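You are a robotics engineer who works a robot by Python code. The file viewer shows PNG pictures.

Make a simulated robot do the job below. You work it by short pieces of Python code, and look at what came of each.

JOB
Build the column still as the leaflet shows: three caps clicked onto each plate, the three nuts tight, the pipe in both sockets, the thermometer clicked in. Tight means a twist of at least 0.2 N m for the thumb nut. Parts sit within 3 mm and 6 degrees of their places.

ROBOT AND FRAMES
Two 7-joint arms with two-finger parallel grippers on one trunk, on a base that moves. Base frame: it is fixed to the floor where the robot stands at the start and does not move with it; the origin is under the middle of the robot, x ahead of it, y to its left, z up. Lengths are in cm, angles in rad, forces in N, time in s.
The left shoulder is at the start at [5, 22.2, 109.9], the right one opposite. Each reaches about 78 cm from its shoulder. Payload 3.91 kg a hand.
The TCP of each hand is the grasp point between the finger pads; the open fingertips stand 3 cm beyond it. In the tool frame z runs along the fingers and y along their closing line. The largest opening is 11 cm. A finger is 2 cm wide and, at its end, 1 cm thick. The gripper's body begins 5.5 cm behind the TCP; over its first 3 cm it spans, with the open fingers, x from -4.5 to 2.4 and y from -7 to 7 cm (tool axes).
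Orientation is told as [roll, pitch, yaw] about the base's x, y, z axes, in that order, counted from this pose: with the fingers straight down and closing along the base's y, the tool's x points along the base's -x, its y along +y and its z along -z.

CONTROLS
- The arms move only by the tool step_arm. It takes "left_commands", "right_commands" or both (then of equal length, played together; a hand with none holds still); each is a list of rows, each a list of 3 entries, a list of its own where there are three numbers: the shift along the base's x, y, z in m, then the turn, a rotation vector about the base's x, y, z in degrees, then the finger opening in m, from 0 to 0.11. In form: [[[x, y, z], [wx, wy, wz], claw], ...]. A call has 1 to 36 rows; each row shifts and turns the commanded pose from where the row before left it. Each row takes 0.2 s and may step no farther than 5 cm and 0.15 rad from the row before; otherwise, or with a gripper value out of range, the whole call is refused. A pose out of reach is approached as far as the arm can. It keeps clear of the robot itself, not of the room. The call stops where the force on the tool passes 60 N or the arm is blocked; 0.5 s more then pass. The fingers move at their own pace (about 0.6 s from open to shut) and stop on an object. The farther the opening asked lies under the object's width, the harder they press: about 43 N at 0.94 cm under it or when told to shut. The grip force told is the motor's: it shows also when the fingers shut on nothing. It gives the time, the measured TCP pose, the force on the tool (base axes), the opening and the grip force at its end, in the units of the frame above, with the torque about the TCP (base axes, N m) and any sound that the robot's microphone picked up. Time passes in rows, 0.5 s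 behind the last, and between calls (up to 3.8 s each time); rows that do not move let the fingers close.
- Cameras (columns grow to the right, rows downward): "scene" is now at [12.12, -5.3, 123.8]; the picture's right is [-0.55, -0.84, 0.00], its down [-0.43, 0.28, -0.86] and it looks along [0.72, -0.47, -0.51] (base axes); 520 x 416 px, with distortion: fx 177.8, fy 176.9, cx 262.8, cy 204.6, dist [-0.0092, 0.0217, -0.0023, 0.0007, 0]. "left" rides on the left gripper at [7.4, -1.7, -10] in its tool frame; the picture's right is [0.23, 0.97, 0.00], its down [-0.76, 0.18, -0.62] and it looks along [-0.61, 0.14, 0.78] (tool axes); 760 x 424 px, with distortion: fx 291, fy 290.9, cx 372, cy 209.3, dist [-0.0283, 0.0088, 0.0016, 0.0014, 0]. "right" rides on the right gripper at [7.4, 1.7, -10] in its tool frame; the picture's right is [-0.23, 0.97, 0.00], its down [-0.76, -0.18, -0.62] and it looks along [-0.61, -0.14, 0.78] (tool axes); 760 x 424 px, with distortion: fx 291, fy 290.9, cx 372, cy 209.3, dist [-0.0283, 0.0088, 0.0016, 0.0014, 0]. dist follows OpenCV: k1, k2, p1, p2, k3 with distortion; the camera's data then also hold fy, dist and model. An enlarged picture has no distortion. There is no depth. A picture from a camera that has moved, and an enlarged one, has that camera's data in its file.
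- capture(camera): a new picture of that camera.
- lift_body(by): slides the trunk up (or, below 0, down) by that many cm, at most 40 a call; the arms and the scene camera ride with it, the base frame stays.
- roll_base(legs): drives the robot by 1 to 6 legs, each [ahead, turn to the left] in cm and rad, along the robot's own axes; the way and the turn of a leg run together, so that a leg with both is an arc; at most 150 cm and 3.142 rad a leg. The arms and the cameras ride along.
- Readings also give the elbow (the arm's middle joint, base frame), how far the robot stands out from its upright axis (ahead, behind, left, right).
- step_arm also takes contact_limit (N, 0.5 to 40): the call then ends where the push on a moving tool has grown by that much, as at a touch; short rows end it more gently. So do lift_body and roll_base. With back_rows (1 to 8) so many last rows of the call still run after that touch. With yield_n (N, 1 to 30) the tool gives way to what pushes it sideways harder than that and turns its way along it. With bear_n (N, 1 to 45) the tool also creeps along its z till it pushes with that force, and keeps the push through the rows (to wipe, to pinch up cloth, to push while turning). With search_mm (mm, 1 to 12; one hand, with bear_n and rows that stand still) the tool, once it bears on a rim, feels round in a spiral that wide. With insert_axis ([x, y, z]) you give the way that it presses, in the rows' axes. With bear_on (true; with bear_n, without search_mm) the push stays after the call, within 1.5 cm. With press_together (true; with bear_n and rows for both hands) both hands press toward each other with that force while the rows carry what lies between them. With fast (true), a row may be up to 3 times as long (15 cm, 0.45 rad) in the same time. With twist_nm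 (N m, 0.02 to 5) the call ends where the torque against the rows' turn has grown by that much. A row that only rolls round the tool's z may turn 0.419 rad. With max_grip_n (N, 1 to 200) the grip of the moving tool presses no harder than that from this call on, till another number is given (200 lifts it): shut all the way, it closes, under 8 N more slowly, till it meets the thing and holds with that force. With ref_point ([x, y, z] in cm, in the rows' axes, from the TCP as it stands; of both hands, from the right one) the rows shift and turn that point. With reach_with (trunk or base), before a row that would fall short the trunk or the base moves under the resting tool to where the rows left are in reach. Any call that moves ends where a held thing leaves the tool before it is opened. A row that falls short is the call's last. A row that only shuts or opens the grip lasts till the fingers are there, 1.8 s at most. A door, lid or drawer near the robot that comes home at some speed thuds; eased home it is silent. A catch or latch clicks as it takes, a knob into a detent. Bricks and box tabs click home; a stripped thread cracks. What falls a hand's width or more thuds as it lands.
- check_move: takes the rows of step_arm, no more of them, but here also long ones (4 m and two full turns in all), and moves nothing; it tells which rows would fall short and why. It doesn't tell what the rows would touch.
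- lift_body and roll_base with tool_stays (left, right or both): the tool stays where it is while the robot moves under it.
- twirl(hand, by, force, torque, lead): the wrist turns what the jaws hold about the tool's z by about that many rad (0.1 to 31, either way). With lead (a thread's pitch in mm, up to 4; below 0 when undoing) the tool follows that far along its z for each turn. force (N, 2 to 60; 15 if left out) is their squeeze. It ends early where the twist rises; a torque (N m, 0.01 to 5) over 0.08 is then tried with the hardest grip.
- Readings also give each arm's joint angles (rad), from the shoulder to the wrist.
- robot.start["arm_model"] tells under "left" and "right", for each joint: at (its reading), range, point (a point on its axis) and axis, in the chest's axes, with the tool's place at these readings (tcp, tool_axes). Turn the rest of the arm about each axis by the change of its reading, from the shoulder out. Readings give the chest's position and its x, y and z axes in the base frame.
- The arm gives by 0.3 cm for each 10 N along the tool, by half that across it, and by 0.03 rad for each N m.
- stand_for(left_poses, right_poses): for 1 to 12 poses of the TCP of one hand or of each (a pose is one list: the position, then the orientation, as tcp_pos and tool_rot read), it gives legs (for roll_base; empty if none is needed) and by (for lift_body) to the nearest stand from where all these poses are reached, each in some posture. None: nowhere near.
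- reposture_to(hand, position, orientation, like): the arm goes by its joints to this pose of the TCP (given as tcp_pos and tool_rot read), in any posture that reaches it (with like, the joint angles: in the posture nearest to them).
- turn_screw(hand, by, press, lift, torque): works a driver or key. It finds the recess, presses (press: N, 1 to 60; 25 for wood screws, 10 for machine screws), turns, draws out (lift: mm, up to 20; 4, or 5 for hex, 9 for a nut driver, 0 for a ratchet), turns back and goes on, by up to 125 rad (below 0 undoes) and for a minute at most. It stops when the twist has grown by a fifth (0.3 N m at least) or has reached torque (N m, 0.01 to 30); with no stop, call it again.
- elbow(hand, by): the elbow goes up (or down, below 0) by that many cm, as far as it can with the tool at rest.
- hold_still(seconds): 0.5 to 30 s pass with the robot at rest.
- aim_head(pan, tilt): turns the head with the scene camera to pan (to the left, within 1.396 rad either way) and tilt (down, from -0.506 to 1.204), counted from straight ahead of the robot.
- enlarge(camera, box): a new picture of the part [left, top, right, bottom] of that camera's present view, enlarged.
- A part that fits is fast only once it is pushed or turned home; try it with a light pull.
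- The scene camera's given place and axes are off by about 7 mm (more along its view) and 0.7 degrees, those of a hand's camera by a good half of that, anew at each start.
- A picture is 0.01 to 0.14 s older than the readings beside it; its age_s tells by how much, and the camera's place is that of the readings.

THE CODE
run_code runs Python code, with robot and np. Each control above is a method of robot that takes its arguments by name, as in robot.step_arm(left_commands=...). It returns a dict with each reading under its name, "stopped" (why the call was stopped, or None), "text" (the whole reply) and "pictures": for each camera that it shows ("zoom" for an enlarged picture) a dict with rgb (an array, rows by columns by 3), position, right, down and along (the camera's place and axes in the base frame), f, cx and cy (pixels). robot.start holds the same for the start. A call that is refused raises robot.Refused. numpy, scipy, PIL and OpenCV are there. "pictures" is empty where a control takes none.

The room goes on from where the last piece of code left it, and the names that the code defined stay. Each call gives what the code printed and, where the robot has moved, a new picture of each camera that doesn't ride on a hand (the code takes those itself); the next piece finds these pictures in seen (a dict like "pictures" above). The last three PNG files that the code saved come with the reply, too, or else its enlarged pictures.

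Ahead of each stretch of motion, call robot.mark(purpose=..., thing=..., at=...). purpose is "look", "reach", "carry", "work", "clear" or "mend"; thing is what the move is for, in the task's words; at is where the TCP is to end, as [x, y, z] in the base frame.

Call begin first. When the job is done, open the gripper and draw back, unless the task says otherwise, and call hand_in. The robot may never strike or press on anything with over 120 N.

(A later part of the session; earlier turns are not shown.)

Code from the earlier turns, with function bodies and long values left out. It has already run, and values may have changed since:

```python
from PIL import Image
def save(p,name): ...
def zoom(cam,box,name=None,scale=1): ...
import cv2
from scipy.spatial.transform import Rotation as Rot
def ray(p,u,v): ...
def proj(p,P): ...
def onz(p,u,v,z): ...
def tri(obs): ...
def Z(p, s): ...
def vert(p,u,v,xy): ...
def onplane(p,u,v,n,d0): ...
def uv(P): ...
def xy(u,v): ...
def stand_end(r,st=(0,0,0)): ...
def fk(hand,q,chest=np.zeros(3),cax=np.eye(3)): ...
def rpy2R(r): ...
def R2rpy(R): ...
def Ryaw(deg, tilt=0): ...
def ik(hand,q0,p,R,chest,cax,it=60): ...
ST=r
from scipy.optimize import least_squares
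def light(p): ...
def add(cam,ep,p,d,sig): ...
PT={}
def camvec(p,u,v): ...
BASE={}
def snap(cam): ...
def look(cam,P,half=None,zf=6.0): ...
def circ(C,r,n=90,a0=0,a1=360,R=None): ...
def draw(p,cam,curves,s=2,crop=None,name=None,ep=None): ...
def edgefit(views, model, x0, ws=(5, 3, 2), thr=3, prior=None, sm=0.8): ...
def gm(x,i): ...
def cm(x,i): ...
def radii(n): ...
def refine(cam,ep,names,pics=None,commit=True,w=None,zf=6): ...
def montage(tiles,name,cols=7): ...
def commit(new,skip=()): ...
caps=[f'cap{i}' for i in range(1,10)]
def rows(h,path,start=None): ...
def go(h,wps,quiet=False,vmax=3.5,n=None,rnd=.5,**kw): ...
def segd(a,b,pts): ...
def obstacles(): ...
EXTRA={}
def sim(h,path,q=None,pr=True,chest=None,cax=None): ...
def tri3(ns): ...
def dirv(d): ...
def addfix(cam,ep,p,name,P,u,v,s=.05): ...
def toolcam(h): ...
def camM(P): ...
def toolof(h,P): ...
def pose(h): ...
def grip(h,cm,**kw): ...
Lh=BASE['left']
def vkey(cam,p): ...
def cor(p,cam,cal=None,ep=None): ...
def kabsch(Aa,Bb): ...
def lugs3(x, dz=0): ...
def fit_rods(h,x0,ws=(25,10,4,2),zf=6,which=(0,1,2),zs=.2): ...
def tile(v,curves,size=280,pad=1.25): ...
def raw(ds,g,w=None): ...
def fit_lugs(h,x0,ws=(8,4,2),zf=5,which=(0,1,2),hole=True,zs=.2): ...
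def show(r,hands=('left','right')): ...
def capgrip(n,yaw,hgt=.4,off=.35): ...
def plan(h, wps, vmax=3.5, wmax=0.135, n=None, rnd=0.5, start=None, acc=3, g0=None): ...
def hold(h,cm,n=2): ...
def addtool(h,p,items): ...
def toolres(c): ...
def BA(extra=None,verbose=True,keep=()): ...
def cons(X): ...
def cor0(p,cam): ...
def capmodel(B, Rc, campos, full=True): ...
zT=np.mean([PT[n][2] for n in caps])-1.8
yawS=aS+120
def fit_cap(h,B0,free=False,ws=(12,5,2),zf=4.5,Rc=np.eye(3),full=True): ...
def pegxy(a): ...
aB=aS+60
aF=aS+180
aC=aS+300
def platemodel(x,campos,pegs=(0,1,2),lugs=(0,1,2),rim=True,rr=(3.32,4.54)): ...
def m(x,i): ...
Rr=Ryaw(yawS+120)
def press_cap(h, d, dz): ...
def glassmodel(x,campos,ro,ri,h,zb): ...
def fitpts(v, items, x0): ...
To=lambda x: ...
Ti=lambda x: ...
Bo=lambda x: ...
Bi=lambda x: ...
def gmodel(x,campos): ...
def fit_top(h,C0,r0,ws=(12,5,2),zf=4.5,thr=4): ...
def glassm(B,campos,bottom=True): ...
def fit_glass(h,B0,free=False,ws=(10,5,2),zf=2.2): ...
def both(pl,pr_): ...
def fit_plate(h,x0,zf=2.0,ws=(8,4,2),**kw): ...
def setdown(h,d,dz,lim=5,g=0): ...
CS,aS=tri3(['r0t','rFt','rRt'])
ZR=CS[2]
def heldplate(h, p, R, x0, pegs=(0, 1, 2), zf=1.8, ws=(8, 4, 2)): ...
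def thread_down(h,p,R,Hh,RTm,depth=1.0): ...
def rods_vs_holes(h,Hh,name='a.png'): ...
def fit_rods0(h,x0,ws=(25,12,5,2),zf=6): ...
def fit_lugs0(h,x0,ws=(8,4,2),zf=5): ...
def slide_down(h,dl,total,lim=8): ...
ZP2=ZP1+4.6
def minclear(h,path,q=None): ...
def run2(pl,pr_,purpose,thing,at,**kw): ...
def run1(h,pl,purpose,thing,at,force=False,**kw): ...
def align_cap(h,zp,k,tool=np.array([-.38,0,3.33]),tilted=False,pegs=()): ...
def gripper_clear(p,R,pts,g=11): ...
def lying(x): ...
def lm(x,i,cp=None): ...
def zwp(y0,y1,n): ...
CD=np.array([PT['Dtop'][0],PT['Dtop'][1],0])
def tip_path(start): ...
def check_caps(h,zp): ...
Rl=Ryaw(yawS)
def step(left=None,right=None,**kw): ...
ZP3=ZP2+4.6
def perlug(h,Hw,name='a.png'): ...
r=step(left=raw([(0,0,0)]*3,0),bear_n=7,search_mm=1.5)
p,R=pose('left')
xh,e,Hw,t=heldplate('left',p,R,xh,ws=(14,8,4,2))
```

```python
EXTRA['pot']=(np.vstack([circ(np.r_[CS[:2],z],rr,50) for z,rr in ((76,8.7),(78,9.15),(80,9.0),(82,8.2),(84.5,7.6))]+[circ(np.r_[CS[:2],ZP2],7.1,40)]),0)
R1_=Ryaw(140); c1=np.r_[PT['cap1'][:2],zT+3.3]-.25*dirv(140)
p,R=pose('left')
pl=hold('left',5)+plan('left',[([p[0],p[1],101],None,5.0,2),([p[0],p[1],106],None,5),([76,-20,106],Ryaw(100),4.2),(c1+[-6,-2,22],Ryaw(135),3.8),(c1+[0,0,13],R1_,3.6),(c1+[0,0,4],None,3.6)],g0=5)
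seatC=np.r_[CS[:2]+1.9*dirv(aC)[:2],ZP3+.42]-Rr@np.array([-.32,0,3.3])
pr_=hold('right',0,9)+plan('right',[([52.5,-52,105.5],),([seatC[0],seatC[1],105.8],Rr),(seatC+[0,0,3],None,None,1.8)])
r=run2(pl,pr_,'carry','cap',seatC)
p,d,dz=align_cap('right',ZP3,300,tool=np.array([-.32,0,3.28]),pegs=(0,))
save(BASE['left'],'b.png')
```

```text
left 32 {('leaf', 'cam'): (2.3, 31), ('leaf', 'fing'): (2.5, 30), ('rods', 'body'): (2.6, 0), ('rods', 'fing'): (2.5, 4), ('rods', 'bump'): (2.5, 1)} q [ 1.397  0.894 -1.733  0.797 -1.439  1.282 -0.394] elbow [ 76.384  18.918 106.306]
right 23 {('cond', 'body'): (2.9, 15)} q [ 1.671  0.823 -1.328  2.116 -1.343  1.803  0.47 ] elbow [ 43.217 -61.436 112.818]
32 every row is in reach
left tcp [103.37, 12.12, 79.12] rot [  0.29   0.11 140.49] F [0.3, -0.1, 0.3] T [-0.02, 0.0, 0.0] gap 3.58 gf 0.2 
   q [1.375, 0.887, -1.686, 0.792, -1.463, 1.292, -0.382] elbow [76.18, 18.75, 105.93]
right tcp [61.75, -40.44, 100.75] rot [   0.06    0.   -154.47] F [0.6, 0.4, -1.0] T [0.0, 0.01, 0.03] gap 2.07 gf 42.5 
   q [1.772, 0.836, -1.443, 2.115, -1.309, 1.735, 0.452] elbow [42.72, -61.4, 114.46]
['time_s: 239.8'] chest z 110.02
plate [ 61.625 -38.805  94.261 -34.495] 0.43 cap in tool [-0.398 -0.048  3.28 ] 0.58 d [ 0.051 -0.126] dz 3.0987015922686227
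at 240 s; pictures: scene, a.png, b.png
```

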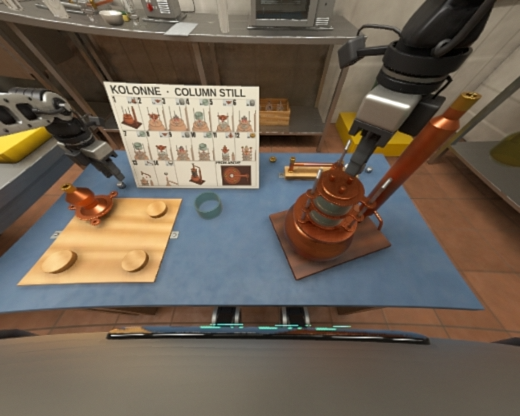

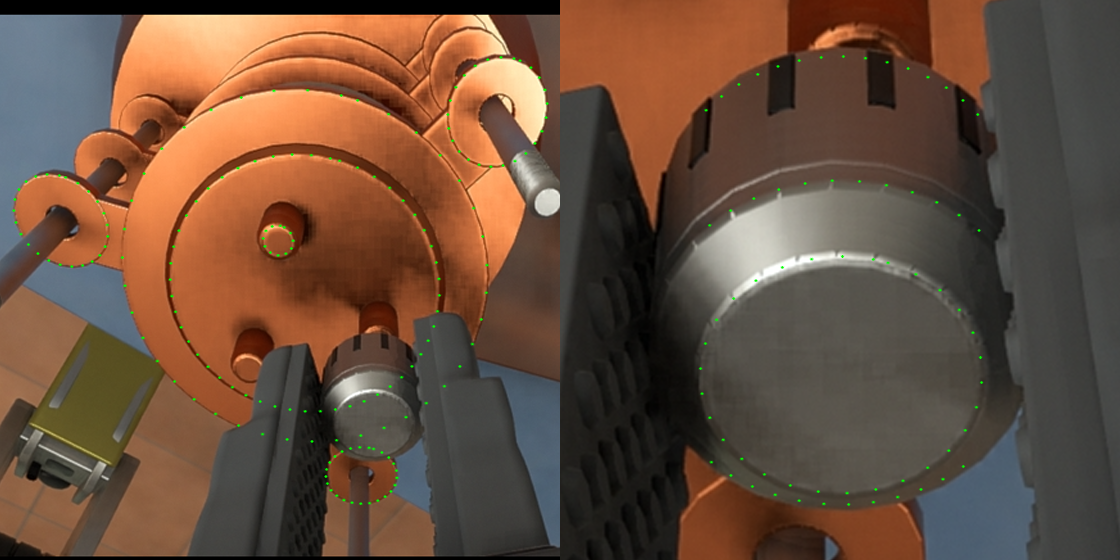

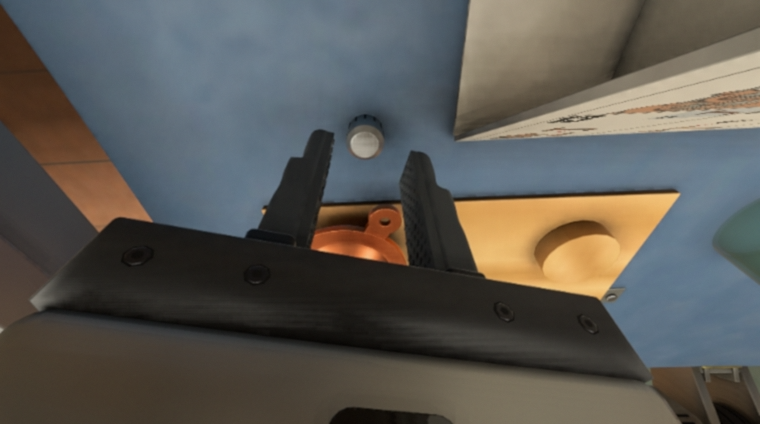

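```python
d=np.array([0.0,-.15])
robot.mark(purpose='work',thing='cap',at=[float(a) for a in p+np.r_[d,-dz]])
r=press_cap('right',d,dz+.05); assert 'snap' in r['text']
B1,e,t=fit_cap('left',np.r_[PT['cap1'][:2],zT]); print(B1,e,PT['cap1']); assert e<1.2
gL=np.r_[B1[:2],zT+3.3]-.25*dirv(140)
pl=plan('left',[(gL+[0,0,1.5],R1_,3.4),(gL,None,3.2)],vmax=1.3)+[(gL,R1_,.032)]+[(gL,R1_,0)]*4
H6=np.array([-.45,0,3.2]); R6=Ryaw(139,16); c6=np.r_[PT['cap6'][:2],zT]-R6@H6
p,R=pose('right')
pr_=hold('right',2.75)+plan('right',[([p[0],p[1],101],None,2.75,2),([p[0],p[1],105.5],None,3),([51,-51,105.5],Rr,3.5),([55,-67,104],Ryaw(190,3),3.8),(c6+[-5,0,15],Ryaw(150,13),3.8),(c6+[0,0,4],R6,3.8)],g0=2.75)
r=run2(pl,pr_,'reach','cap',gL)
assert 1.95<r['left_finger_gap']<2.2
p,R=pose('left'); B,e,t=fit_cap('left',p+R@[-.25,0,3.25],free=True); print((B-p)@R,e)
B6,e,t2=fit_cap('right',np.r_[PT['cap6'][:2],zT]); print(B6,e,PT['cap6'])
montage([tile(*t,400),tile(*t2,400)],'a.png',cols=2); save(BASE['right'],'b.png')
```

```text
right tcp [61.73, -40.64, 97.58] rot [   0.11    0.   -154.47] F [-1.3, 1.9, 1.2] T [-0.08, -0.07, -0.04] gap 2.07 gf 42.5 
   q [1.702, 0.853, -1.477, 2.149, -1.395, 1.684, 0.452] elbow [42.01, -61.6, 112.83]
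['time_s: 243.3', 'heard: snap', "stopped in row 14 (right hand): the force on the tool changed by as much as was asked; the commanded pose now lies on the row's line, as far along as the tool got"] chest z 110.0
[103.223  12.638  72.057] 0.66 [103.19   12.674  73.858]
left 11 {('leaf', 'cam'): (2.2, 0), ('leaf', 'body'): (2.0, 5), ('leaf', 'fing'): (2.1, 3), ('dome', 'fing'): (2.7, 3)} q [ 1.293  0.836 -1.684  0.699 -1.444  1.224 -0.436] elbow [ 76.667  17.607 103.92 ]
right 27 {('rods', 'body'): (2.8, 0), ('rods', 'fing'): (2.0, 7), ('rods', 'bump'): (2.7, 1)} q [ 1.322  0.683 -1.542  0.781 -1.738  1.089  0.448] elbow [ 46.549 -59.203 104.088]
27 every row is in reach
left tcp [103.47, 12.3, 75.43] rot [ -0.17   0.11 139.97] F [-0.1, -0.2, 0.4] T [0.02, 0.0, 0.0] gap 2.08 gf 42.7 
   q [1.285, 0.822, -1.677, 0.677, -1.445, 1.216, -0.445] elbow [76.79, 17.31, 104.12]
right tcp [76.64, -73.26, 79.08] rot [ -0.34  15.99 139.11] F [0.3, -0.2, 0.2] T [0.01, -0.03, -0.01] gap 3.78 gf 0.1 
   q [1.283, 0.667, -1.471, 0.75, -1.778, 1.093, 0.424] elbow [46.75, -59.02, 104.04]
['time_s: 249.2'] chest z 110.48
[-0.285 -0.018  3.211] 0.25
[ 76.955 -73.339  72.057] 0.54 [ 76.928 -73.415  73.855]
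at 249 s; pictures: scene, a.png, b.png
```

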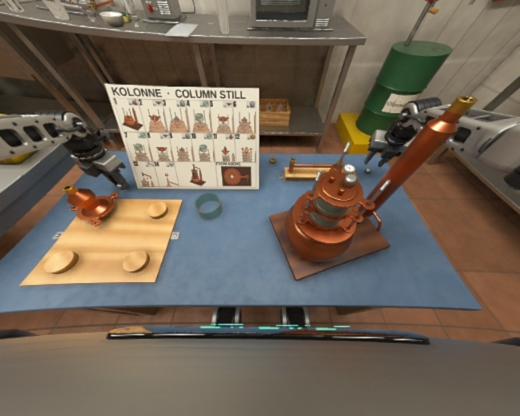

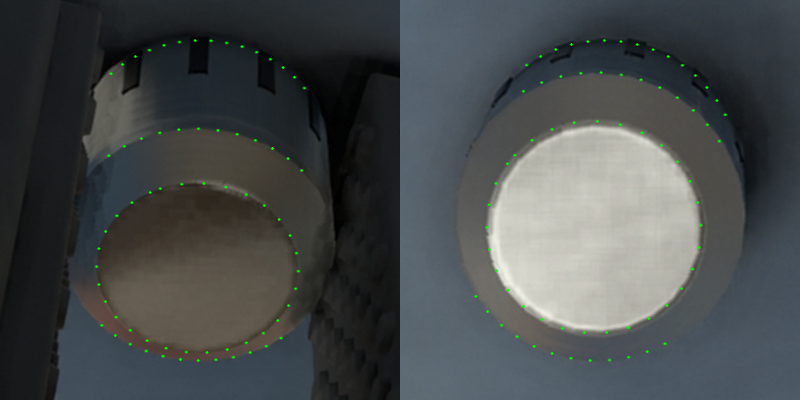

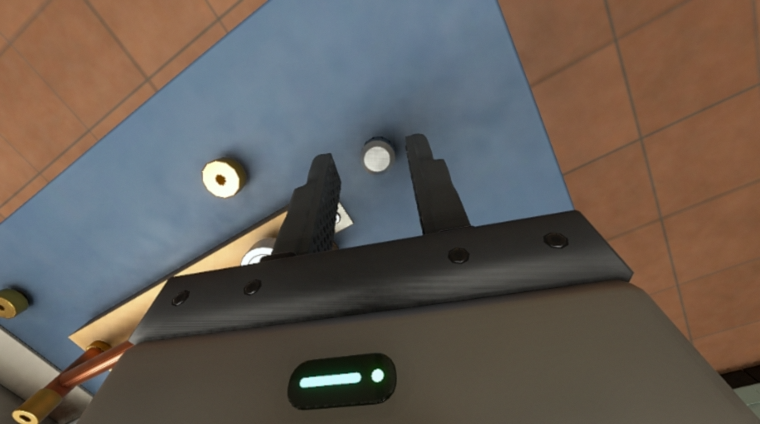

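```python
VN2=look('right',PT['nut2'],zf=6); VR6=BASE['right']; VP6=look('right',PT['pipet'],zf=4)
draw(VN2,'right',[],1.3,name='b.png')
HL1=np.array([-.3,-.02,3.24])
seat=np.r_[CS[:2]+1.9*dirv(aB)[:2],ZP3+.42]-Rl@HL1
p,R=pose('left')
pl=plan('left',[(p+[0,0,9],),(p+[-7,-2,22],Ryaw(132)),([76,-18,106],Ryaw(100)),([seat[0],seat[1]+1,106],Rl),(seat+[0,0,3],None,None,1.8)])
c6=np.r_[B6[:2],zT]-R6@H6
pr_=plan('right',[(c6+[0,0,1.5],R6,3.5),(c6,None,3.2)],vmax=1.2)+[(c6,R6,.032)]*2+[(c6,R6,0)]*4
r=run2(pl,pr_,'carry','cap',seat); assert r['stopped'] is None
p,R=pose('right'); B,e,t=fit_cap('right',p+R@H6,free=True); H6m=(B-p)@R; print(H6m,e); Image.fromarray(tile(*t,400)).save('c.png')
p,d,dz=align_cap('left',ZP3,60,tool=HL1,pegs=(1,))
```

```text
left 30 {('leaf', 'cam'): (2.2, 1), ('leaf', 'body'): (2.3, 0), ('rods', 'fing'): (2.9, 24), ('dome', 'fing'): (2.7, 0)} q [ 1.846 -0.168 -1.548  1.368 -1.3    1.601  0.307] elbow [ 72.256 -10.783 118.417]
right 13 {('cond', 'fore'): (2.4, 6), ('pipe', 'body'): (2.9, 6)} q [ 1.222  0.602 -1.471  0.639 -1.771  1.02   0.384] elbow [ 47.766 -57.638 101.908]
30 every row is in reach
left tcp [63.37, -38.52, 100.73] rot [ 0.23 -0.17 85.71] F [0.0, -0.3, 0.4] T [0.0, 0.0, -0.01] gap 2.08 gf 43.3 
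   q [1.85, -0.178, -1.531, 1.339, -1.299, 1.625, 0.297] elbow [72.05, -10.73, 117.92]
right tcp [76.62, -73.08, 75.32] rot [  0.23  16.1  138.77] F [0.0, 0.2, 0.2] T [-0.02, 0.0, 0.03] gap 2.02 gf 43.4 
   q [1.232, 0.623, -1.47, 0.677, -1.785, 1.037, 0.408] elbow [47.52, -58.04, 101.63]
['time_s: 255.5'] chest z 109.78
[-0.416 -0.023  3.207] 0.37
plate [ 61.728 -38.797  94.134 -34.431] 0.44 cap in tool [-0.26  -0.032  3.24 ] 0.78 d [-0.061  0.166] dz 3.050152812938973
at 256 s; pictures: scene, b.png, c.png, a.png
```

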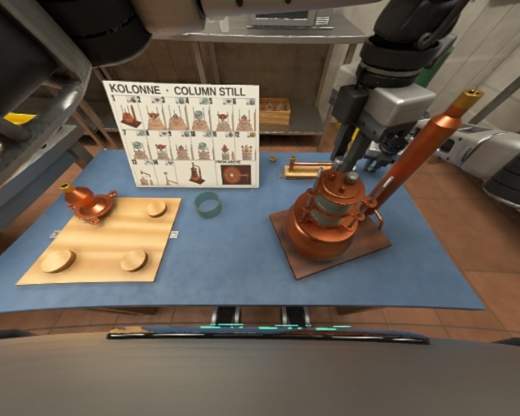

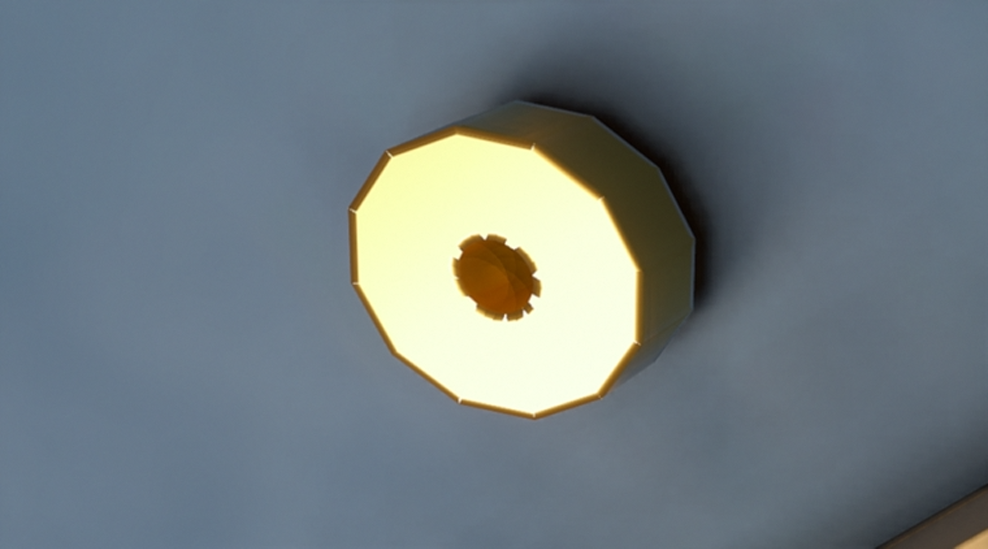

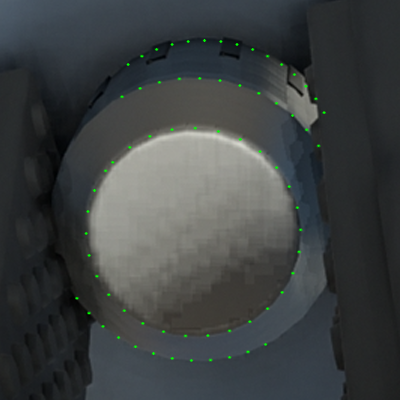

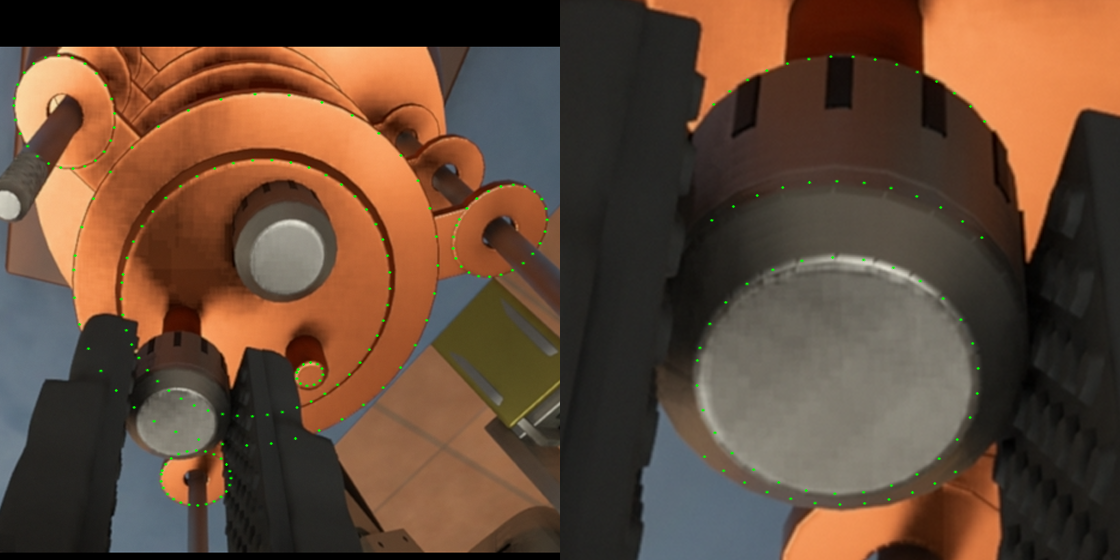

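```python
robot.mark(purpose='work',thing='cap',at=[float(a) for a in p+np.r_[d,-dz]])
r=press_cap('left',d,dz); assert 'snap' in r['text']
EXTRA.pop('g2'); gG=PT['g2']+[0,0,4.7]+.5*dirv(yawS)
p,R=pose('left')
pl=hold('left',2.75)+plan('left',[([p[0],p[1],101],None,2.75,2),([p[0],p[1],105.5],None,3),([74,-24,104],Rl,7),(gG+[-1,0,14],None,9.6),(gG+[0,0,5],None,9.8)],g0=2.75)
R6f=Ryaw(aF,16); seatF=np.r_[CS[:2]+1.9*dirv(aF)[:2],ZP3+.42]-R6f@H6m
p,R=pose('right')
pr_=plan('right',[(p+[0,0,6],),([69,-72,92],),([56,-67,101],),([52,-52,104],R6f),(seatF+[-2.2,.5,6.5],),(seatF+[0,0,2.8],None,None,1.8)])
minclear('left',pl); minclear('right',pr_); both(pl,pr_)[2]
```

```text
left tcp [63.31, -38.29, 97.85] rot [ 0.   -0.06 85.77] F [1.1, -0.1, 1.8] T [-0.06, -0.11, 0.0] gap 2.08 gf 42.6 
   q [1.803, -0.169, -1.574, 1.382, -1.339, 1.573, 0.318] elbow [72.15, -10.88, 116.52]
['time_s: 258.9', 'heard: snap', "stopped in row 14 (left hand): the force on the tool changed by as much as was asked; the commanded pose now lies on the row's line, as far along as the tool got"] chest z 109.76
left 21 {('rods', 'fing'): (1.9, 7), ('rods', 'bump'): (2.8, 0)} q [ 1.464  0.756 -1.732  1.806 -1.703  1.362 -0.166] elbow [ 78.018  15.065 106.989]
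right 25 {('cond', 'fore'): (2.9, 0), ('cond', 'body'): (1.2, 13), ('rods', 'fing'): (0.6, 19)} q [ 1.758  0.779 -1.358  2.389 -1.501  1.771  1.79 ] elbow [ 44.174 -60.671 114.366]
25 every row is in reach
at 259 s; pictures: scene
```

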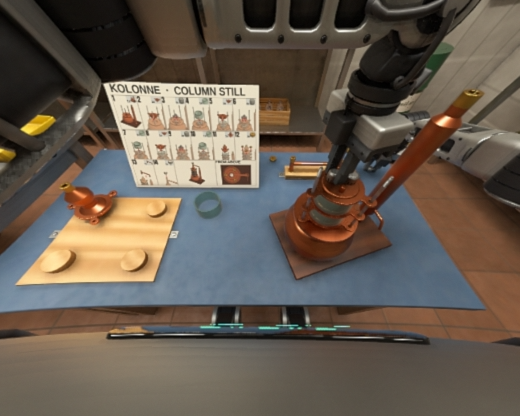

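```python
pr_=plan('right',[(p+[0,0,6],),([69,-73,92],),([54,-68,102],),([49.5,-53,106.5],R6f),(seatF+[-.6,0,8.8],),(seatF+[0,0,2.8],None,None,1.8)])
r=run2(pl,pr_,'carry','cap',seatF); assert r['stopped'] is None
p,d,dz=align_cap('right',ZP3,180,tool=H6m)
G2,e,t=fit_glass('left',PT['g2']); print(G2,e,PT['g2']); Image.fromarray(tile(*t,400,1.1)).save('b.png')
```

```text
left 21 {('rods', 'fing'): (1.9, 7), ('rods', 'bump'): (2.8, 0)} q [ 1.464  0.756 -1.732  1.806 -1.703  1.362 -0.166] elbow [ 78.018  15.065 106.989]
right 28 {('cond', 'fore'): (2.9, 0), ('rods', 'fing'): (2.7, 21)} q [ 1.758  0.779 -1.359  2.389 -1.501  1.771  1.79 ] elbow [ 44.17  -60.671 114.374]
28 every row is in reach
left tcp [82.5, -13.02, 81.92] rot [ 0.34  0.17 85.6 ] F [0.9, 0.3, -1.2] T [0.02, 0.02, 0.0] gap 9.83 gf 0.1 
   q [1.47, 0.749, -1.735, 1.796, -1.693, 1.361, -0.171] elbow [77.83, 14.87, 106.99]
right tcp [59.66, -37.51, 100.4] rot [  0.17  15.87 145.42] F [-0.7, -0.4, 0.0] T [-0.03, 0.0, 0.0] gap 2.02 gf 43.1 
   q [1.862, 0.787, -1.466, 2.386, -1.473, 1.696, 1.789] elbow [43.58, -60.46, 116.42]
['time_s: 264.8'] chest z 109.72
plate [ 61.57  -38.75   94.092 -33.928] 0.3 cap in tool [-0.411 -0.01   3.208] 0.66 d [-0.067  0.021] dz 2.9455711320149733
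[ 82.438 -13.175  72.057] 0.76 [ 82.467 -13.253  72.057]
at 265 s; pictures: scene, a.png, b.png
```

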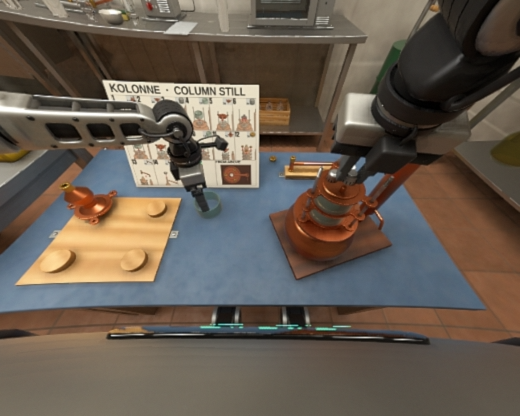

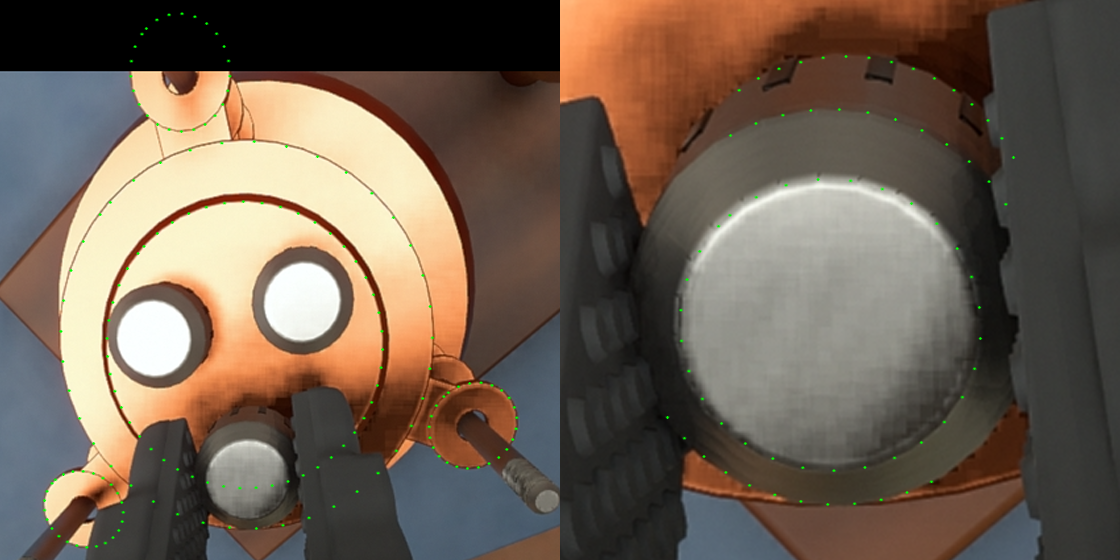

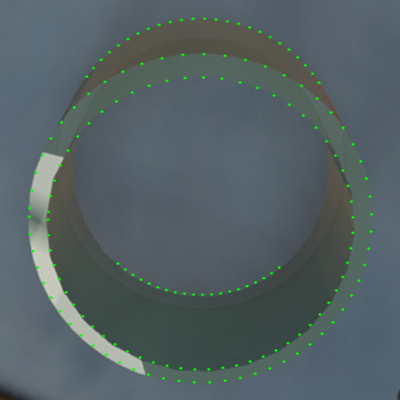

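```python
robot.mark(purpose='work',thing='cap',at=[float(a) for a in p+np.r_[d,-dz]])
r=press_cap('right',d,dz); assert 'snap' in r['text']
check_caps('right',ZP3)
add('right',1,Z(VN2,1.3),dict(nut2=(496,277)),.0008)
BA(cons,False); print([(n,PT[n]) for n in ('nut1','nut2','pipet','therm','r0t','cap6')], np.mean([PT[n][2] for n in caps])-1.8)
v=Z(cor(VN2,'right'),1.3); zt_=PT['nut2'][2]
top=[(350,210),(387,152),(456,128),(534,146),(603,197),(640,269),(640,344),(602,398),(535,418),(459,402),(394,353),(353,285)]
P=np.array([onz(v,*t,zt_) for t in top]); c_=P.mean(0); print(c_,np.linalg.norm(P-c_,axis=1),np.degrees(np.arctan2(*(P-c_)[:,1::-1].T)))
for t,k in [((518,100),2),((592,116),3),((659,167),4),((695,237),5)]: print(vert(v,*t,P[k][:2]))
```

```text
right tcp [59.73, -37.35, 97.56] rot [  0.11  16.44 145.19] F [0.0, 0.0, 2.0] T [0.0, -0.11, -0.01] gap 2.02 gf 42.8 
   q [1.815, 0.791, -1.534, 2.424, -1.576, 1.653, 1.82] elbow [43.72, -60.63, 115.07]
['time_s: 268.1', 'heard: snap', "stopped in row 14 (right hand): the force on the tool changed by as much as was asked; the commanded pose now lies on the row's line, as far along as the tool got"] chest z 109.73
[ 61.522 -38.727  94.127 -34.135] 0.32
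60 [-0.001 -0.008] 0.769 0.4
180 [ 0.007 -0.015] 0.77 0.35
300 [-0.002 -0.009] 0.769 0.27
[('nut1', array([ 95.889, -41.644,  73.586])), ('nut2', array([ 84.422, -65.749,  73.514])), ('pipet', array([ 86.405, -44.399,  80.168])), ('therm', array([ 78.202, -63.741,  76.458])), ('r0t', array([ 62.063, -32.721, 100.326])), ('cap6', array([ 76.926, -73.413,  73.855]))] 72.0577494598215
[ 84.422 -65.749  73.514] [1.332 1.333 1.33  1.318 1.336 1.326 1.334 1.342 1.325 1.327 1.32  1.336] [  10.606  -19.551  -50.012  -79.618 -109.56  -138.991 -169.758  160.534  130.316   99.96    70.23    40.953]
[ 85.294 -66.779  72.506]
[ 84.686 -67.061  72.499]
[ 83.982 -67.011  72.494]
[ 83.417 -66.616  72.484]
at 268 s; pictures: scene, a.png
```

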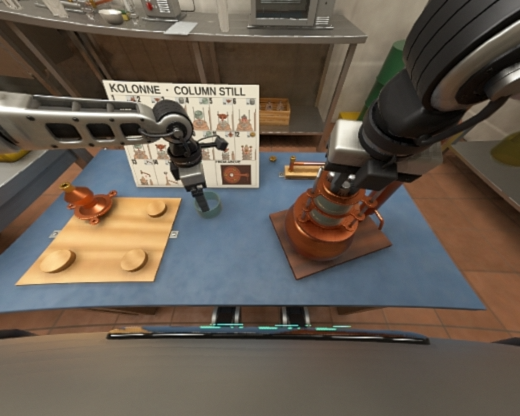

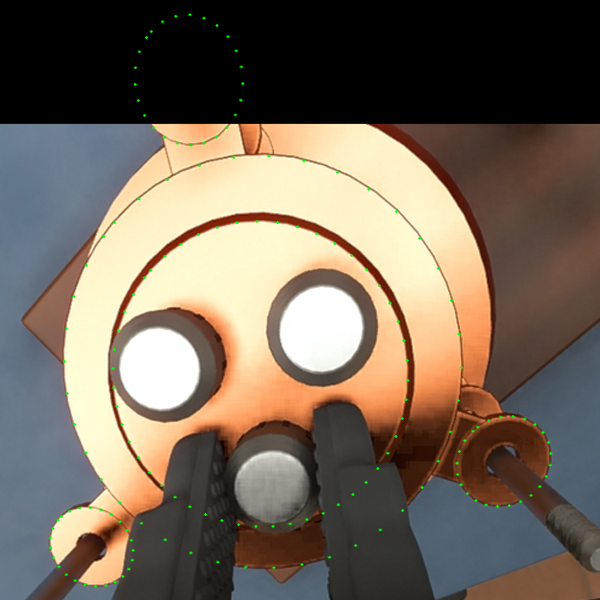

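```python
def column(top=None):
    P=[circ(np.r_[CS[:2],z],4.6,30) for z in (87,89.5,92,94.2,96.5)]+[circ(np.r_[CS[:2]+6*dirv(aS+120*k)[:2],z],1.1,10) for k in range(3) for z in (89.5,94.2)]
    return np.vstack(P)
EXTRA['pot']=(np.vstack([circ(np.r_[CS[:2],z],rr,50) for z,rr in ((76,8.7),(78,9.15),(80,9.0),(82,8.2),(84.5,7.6))]),0)
EXTRA['col']=(column(),0)
EXTRA['therm']=(np.vstack([circ(PT['therm'],r_,20) for r_ in (.8,1.75)]),0)
pe=PT['pipet']+14.9*dirv(-113.5)
EXTRA['pipe']=(np.vstack([PT['pipet']-np.linspace(.8,6,8)[:,None]*[0,0,1],np.linspace(PT['pipet']-[0,0,2.6],pe-[0,0,2.6],20)]),.9)
N2=np.r_[PT['nut2'][:2],zT]; ch=np.array(ST['chest position']); cax=ST['chest axes']
q6=np.array([1.232,0.623,-1.47,0.677,-1.785,1.037,0.408])
for dzc in (0,-6):
  for yw in (175.4,183,197,205.4):
    for th in (28,33,38):
        R_=Ryaw(yw,th); Hn=np.array([-.3,0,2.95])+(.12+.7*np.sin(np.radians(th)))*np.array([-np.sin(np.radians(th)),0,np.cos(np.radians(th))]); g_=N2-R_@Hn
        q,e=ik('right',q6,g_,R_,ch+[0,0,dzc],cax); t,Rt,P,A=fk('right',q,ch+[0,0,dzc],cax); O=obstacles()
        print(dzc,yw,th,'err',round(e,3),'q4',round(q[3],2),'fore-cond',round(segd(P[3],P[5],O['cond'][0])-6.5,1),'therm',round(min(gripper_clear(g_,R_,O['therm'][0],3.6).values()),1),'pipe',round(min(gripper_clear(g_,R_,O['pipe'][0],3.6).values())-.9,1))
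```

```text
0 175.4 28 err 0.0 q4 0.77 fore-cond 0.2 therm 1.5 pipe 1.3
0 175.4 33 err 0.0 q4 0.88 fore-cond 1.1 therm 0.9 pipe 1.2
0 175.4 38 err 0.0 q4 0.96 fore-cond 1.8 therm 0.4 pipe 1.2
0 183 28 err 0.0 q4 0.69 fore-cond 0.3 therm 1.3 pipe 2.0
0 183 33 err 0.0 q4 0.79 fore-cond 1.5 therm 0.8 pipe 2.0
0 183 38 err 0.0 q4 0.87 fore-cond 2.4 therm 0.4 pipe 2.0
0 197 28 err 0.0 q4 0.4 fore-cond -1.1 therm 0.7 pipe 3.1
0 197 33 err 0.0 q4 0.52 fore-cond 0.8 therm 0.3 pipe 3.2
0 197 38 err 0.0 q4 0.59 fore-cond 2.2 therm 0.0 pipe 3.4
0 205.4 28 err 0.026 q4 0.25 fore-cond -2.2 therm 0.4 pipe 3.7
0 205.4 33 err 0.012 q4 0.07 fore-cond -3.2 therm 0.1 pipe 3.9
0 205.4 38 err 0.003 q4 0.14 fore-cond -1.6 therm 0.0 pipe 4.1
-6 175.4 28 err 0.0 q4 0.93 fore-cond 1.3 therm 1.5 pipe 1.3
-6 175.4 33 err 0.0 q4 1.03 fore-cond 2.1 therm 0.9 pipe 1.2
-6 175.4 38 err 0.0 q4 1.11 fore-cond 2.5 therm 0.4 pipe 1.2
-6 183 28 err 0.0 q4 0.86 fore-cond 1.7 therm 1.3 pipe 2.0
-6 183 33 err 0.0 q4 0.95 fore-cond 2.6 therm 0.8 pipe 2.0
-6 183 38 err 0.0 q4 1.03 fore-cond 3.4 therm 0.4 pipe 2.0
-6 197 28 err 0.0 q4 0.66 fore-cond 1.4 therm 0.7 pipe 3.1
-6 197 33 err 0.0 q4 0.75 fore-cond 2.8 therm 0.3 pipe 3.2
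-6 197 38 err 0.0 q4 0.81 fore-cond 3.9 therm 0.0 pipe 3.4
-6 205.4 28 err 0.0 q4 0.46 fore-cond 0.1 therm 0.4 pipe 3.7
-6 205.4 33 err 0.0 q4 0.55 fore-cond 1.8 therm 0.1 pipe 3.9
-6 205.4 38 err 0.0 q4 0.61 fore-cond 3.1 therm 0.0 pipe 4.1
at 268 s; pictures: none, as the robot has not moved
```

```python
VB1=zoom('left',[430,60,760,330],'a.png',1.5); BL1=BASE['left']
Image.fromarray(cv2.resize(Lh['rgb'][60:380,430:760],None,fx=3,fy=3,interpolation=cv2.INTER_CUBIC)).save('b.png')
print(ST['stands out'],ST['chest position'],ST['trunk travel left (down, up)'])
```

```text
[49.7, 29.3, 47.5, 47.9] [35.84, -11.63, 109.73] [-33.9, 14.3]
at 268 s; pictures: a.png, b.png
```

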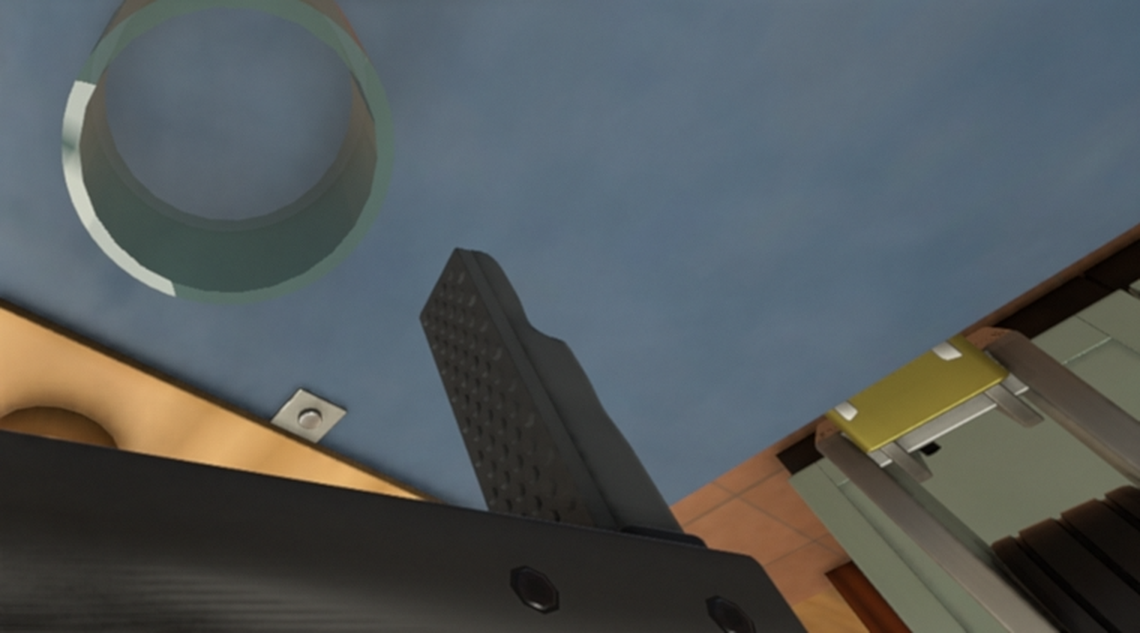

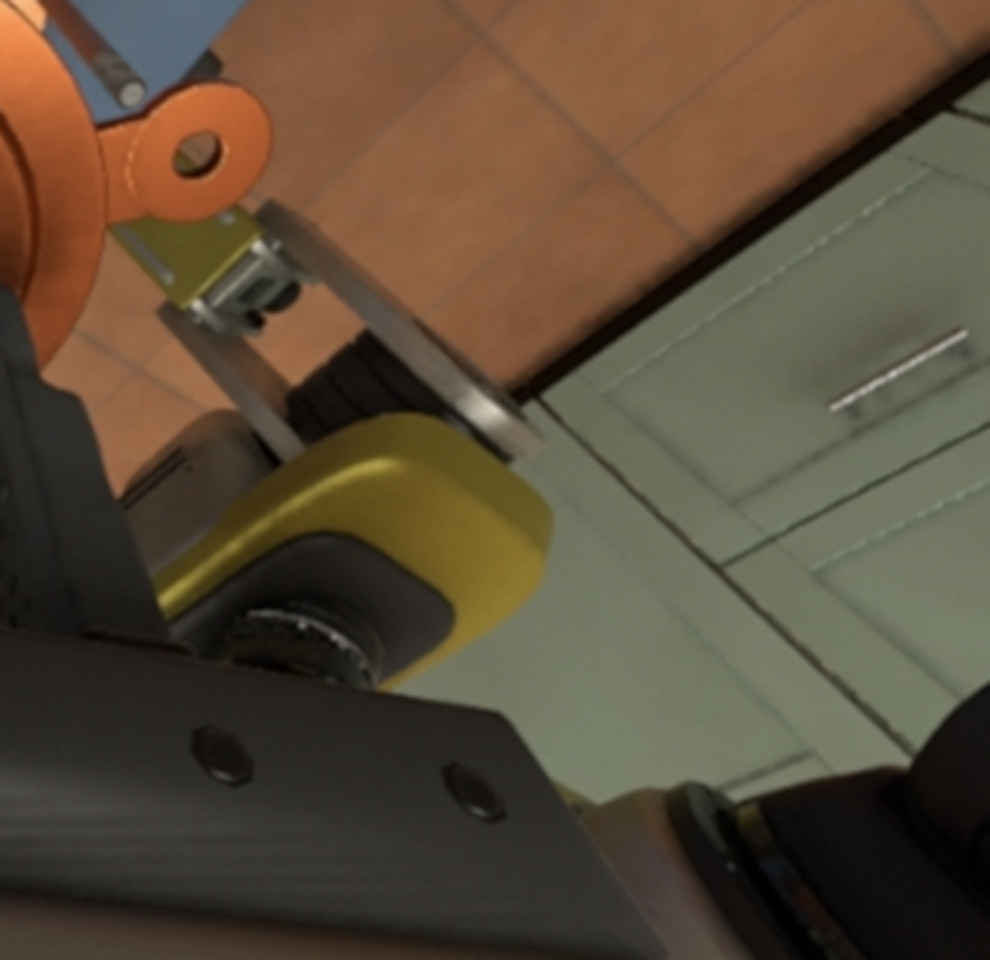

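```python
col=EXTRA.pop('col')
gG=G2+[0,0,4.7]+.5*dirv(yawS)
pl=plan('left',[(gG+[0,0,2],Rl,9.4),(gG,None,9.0)],vmax=1.3)+[(gG,Rl,.09)]+[(gG,Rl,0)]*6
p,R=pose('right')
pr_=hold('right',2.8)+plan('right',[(p+[-.4,.3,3.5],None,2.8,1.5),(p+[-1,0,9],None,3),([49,-52,106.5],Ryaw(155,8),4),([43,-59,104],Ryaw(165),4)],g0=2.8)
r=run2(pl,pr_,'reach','glass ring',gG,max_grip_n=22)
p,R=pose('left'); G,e,t2=fit_glass('left',p+R@[.5,0,4.7],True); HG=(G-p)@R; print(HG,e)
assert e<.8 and 7.5<ST['left_finger_gap']<8.1 and ST['left_grip_force']>10
seatG=np.r_[CS[:2],ZP3]-Rl@HG
pl=plan('left',[(p+[0,0,7],),([72,-24,106.5],Rl),([seatG[0],seatG[1]+.5,107.5],),(seatG+[0,0,2.7],None,None,1.8)])
r=run1('left',pl,'carry','glass ring',seatG)
p,R=pose('left'); G,e,t=fit_glass('left',p+R@HG,True); print((G-p)@R,e,G)
xp,e,t2=fit_plate('left',np.r_[CS[:2],ZP3,aS],pegs=()); print(xp,e)
montage([tile(*t,600,1.1),tile(*t2,600,1.05)],'b.png',cols=2)
```

```text
left 14 {('leaf', 'fing'): (2.9, 6)} q [ 1.379  0.726 -1.782  1.736 -1.776  1.264 -0.179] elbow [ 77.74   14.308 104.84 ]
right 17 {('rods', 'body'): (2.5, 0), ('rods', 'fing'): (1.8, 5)} q [ 1.607  1.729 -1.083  2.184 -1.255  1.987  0.374] elbow [ 16.965 -60.013 110.562]
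17 every row is in reach
left tcp [82.52, -12.84, 76.85] rot [ 0.    0.17 85.66] F [-0.3, -0.4, 0.9] T [-0.05, 0.01, -0.01] gap 7.91 gf 18.5 
   q [1.368, 0.719, -1.775, 1.731, -1.785, 1.264, -0.175] elbow [77.96, 14.09, 104.95]
right tcp [43.02, -59.06, 103.96] rot [ -0.11  -0.4  165.3 ] F [0.1, -0.4, 0.9] T [0.0, -0.01, -0.02] gap 4.04 gf 0.1 
   q [1.772, 1.726, -1.25, 2.187, -1.274, 2.014, 0.368] elbow [17.33, -60.25, 110.14]
['time_s: 272.0'] chest z 109.97
[ 0.482 -0.035  4.633] 0.25
left 22 {} q [ 1.864 -0.192 -1.515  1.375 -1.288  1.624  0.347] elbow [ 71.667 -11.246 118.421]
every row is in reach
left tcp [61.54, -38.35, 101.45] rot [ 0.    0.17 85.66] F [-0.3, 0.3, -0.6] T [0.0, 0.02, 0.03] gap 7.91 gf 18.8 
   q [1.861, -0.194, -1.513, 1.375, -1.295, 1.625, 0.349] elbow [71.73, -11.16, 118.58]
['time_s: 276.9'] chest z 109.93
[ 0.486 -0.033  4.629] 0.28 [ 61.59  -38.679  96.731]
[ 61.557 -38.645  94.05  -34.087] 0.38
at 277 s; pictures: scene, b.png
```

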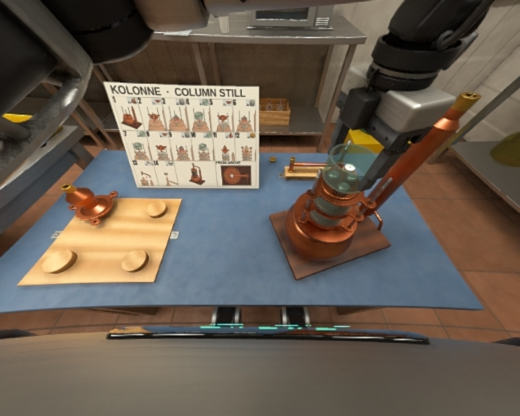

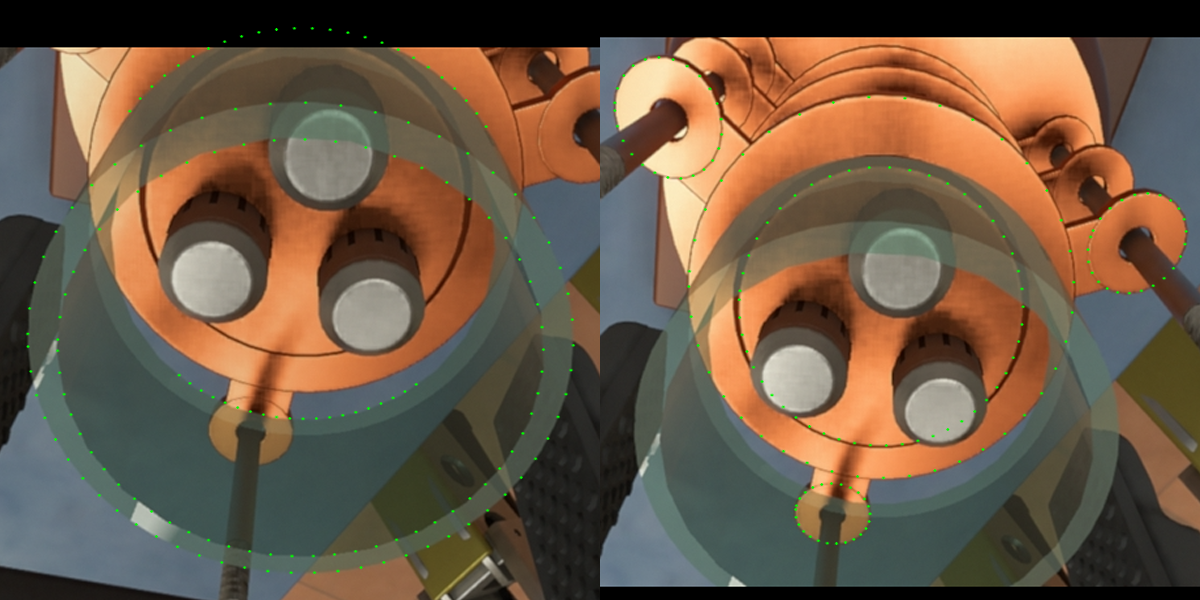

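```python
d=(xp[:3]-G); setdown('left',d[:2],-d[2])
p1,R=pose('left'); print(p1-p)
G,e,t=fit_glass('left',p1+R@HG,True); xp,e2,t2=fit_plate('left',xp,pegs=()); print(G-xp[:3],e,e2,(G-p1)@R)
draw(look('scene',[CS[0],CS[1],95],zf=4.5),'scene',[circ(np.r_[CS[:2],ZP3],3.975,60),circ(np.r_[CS[:2],ZP3+4.18],3.975,60)],1.5,name='a.png')
CD=PT['Dtop'].copy(); print(CD,PT['D0'],PT['D1'])
VD=look('scene',[CD[0],CD[1],78.5],zf=7)
draw(VD,'scene',[circ([CD[0],CD[1],z],r_,40) for z,r_ in ((74.65,4.56),(CD[2],1.1))]+[np.array([[CD[0],CD[1],z] for z in np.arange(75,84.1,1)])],2,name='b.png')
```

```text
left tcp [61.42, -38.37, 98.98] rot [-0.11  0.11 85.77] F [-0.6, 0.4, 0.3] T [-0.03, 0.02, 0.02] gap 7.91 gf 18.8 
   q [1.819, -0.19, -1.553, 1.405, -1.328, 1.58, 0.363] elbow [72.02, -11.45, 117.04]
['time_s: 279.4', "stopped in row 10 (left hand): the force on the tool changed by as much as was asked; the commanded pose now lies on the row's line, as far along as the tool got"] chest z 109.93
[-0.067  0.041 -2.571]
[-0.02  -0.006  0.103] 0.25 0.37 [ 0.485 -0.033  4.632]
[94.351 18.454 83.844] [88.468 17.786 74.628] [98.051 13.718 74.614]
at 279 s; pictures: scene, a.png, b.png
```

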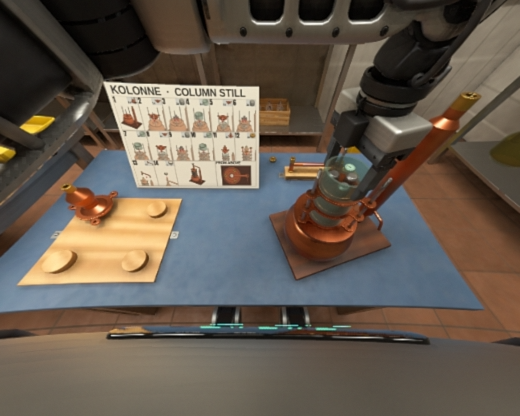

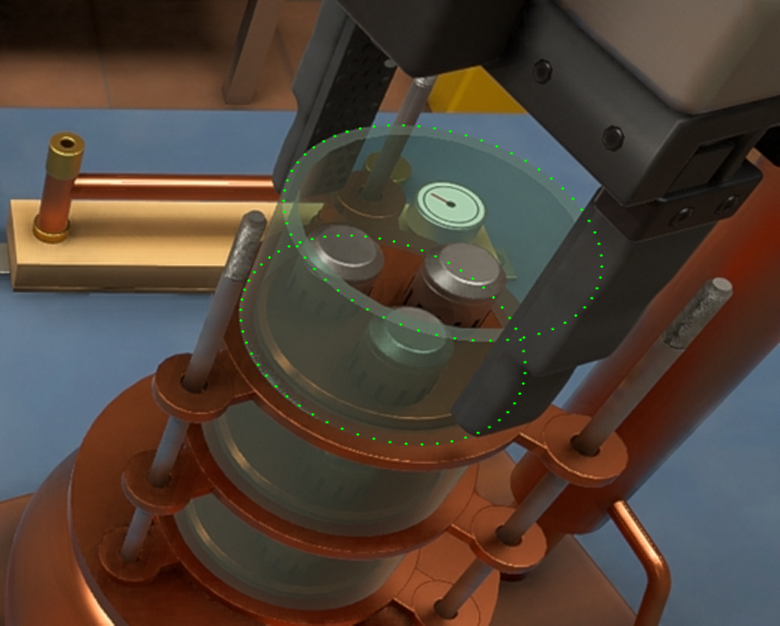

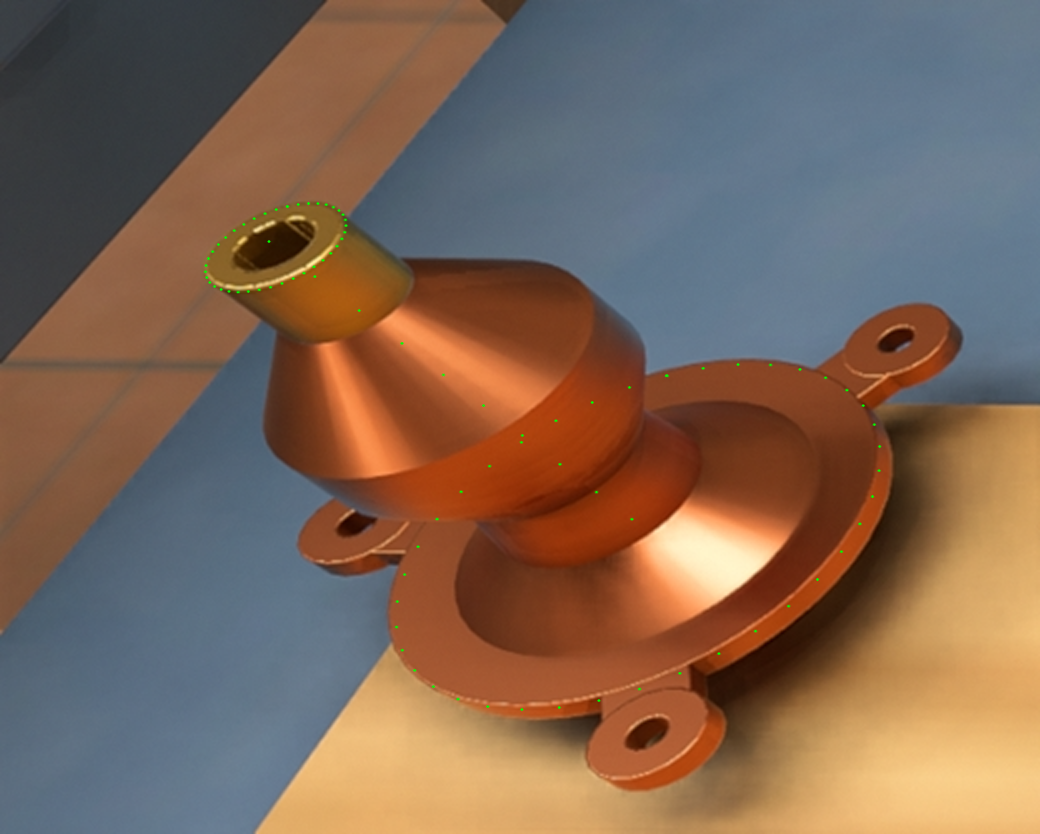

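```python
vD=Z(cor(VD,'scene'),2)
for nm,uvs in (('band top',[(597,320),(540,395),(400,474),(300,474)]),('band bottom',[(645,365),(590,450),(500,500)])):
    f=lambda x:[np.linalg.norm(onz(vD,u,w,x[0])[:2]-CD[:2])-x[1] for u,w in uvs]
    s=least_squares(f,[80,3]); print(nm,s.x,np.abs(s.fun).max())
EXTRA.pop('dome'); yawD=67.2; gD=CD+[0,0,1.65]
p,R=pose('left')
pl=hold('left',8.8,3)+plan('left',[([p[0],p[1],102],None,8.8,2),([p[0],p[1],106],None,8.4),([75,-15,105],Ryaw(80),6),(gD+[-2,-4,12],Ryaw(yawD+2),4),(gD+[0,0,4],Ryaw(yawD),3.8)],g0=8.8)
r=run1('left',pl,'reach','dome',gD)
save(BASE['left'],'a.png')
```

```text
band top [80.433  2.922] 0.0817606530668753
band bottom [78.879  2.778] 0.03603744941044029
left 30 {('rods', 'fing'): (2.2, 0)} q [ 1.517  1.378 -1.553  1.454 -1.577  1.535 -1.482] elbow [ 67.986  30.153 109.553]
every row is in reach
left tcp [94.35, 18.2, 89.51] rot [ 0.06 -0.06 67.21] F [-0.7, 0.2, -0.7] T [0.01, -0.01, 0.0] gap 3.8 gf 0.1 
   q [1.452, 1.375, -1.477, 1.454, -1.59, 1.545, -1.48] elbow [68.05, 30.08, 109.24]
['time_s: 286.1'] chest z 109.98
at 286 s; pictures: scene, a.png
```

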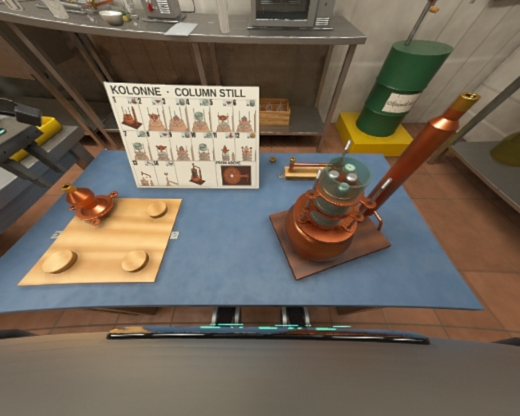

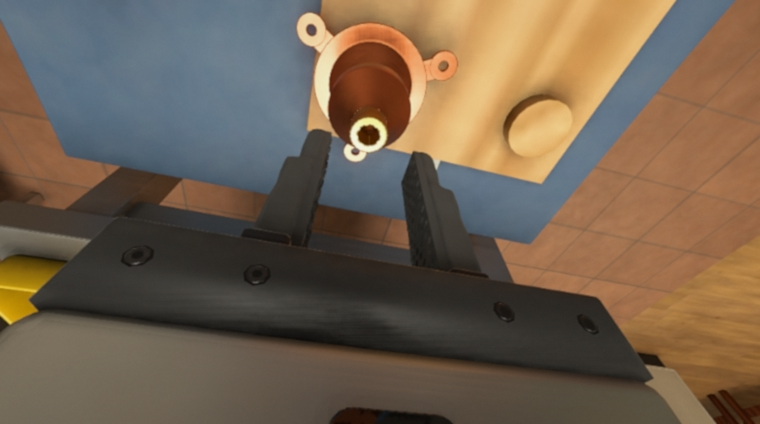

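```python
import inspect
print(CD,yawD,gD)
p=snap('left'); save(p,'a.png') if 'p' in inspect.signature(save).parameters else None
```

```text
(h, wps, vmax=3.5, wmax=0.135, n=None, rnd=0.5, start=None, acc=3, g0=None)
[94.351 18.454 83.844] 67.2 [94.351 18.454 85.494]
at 286 s; pictures: a.png
```

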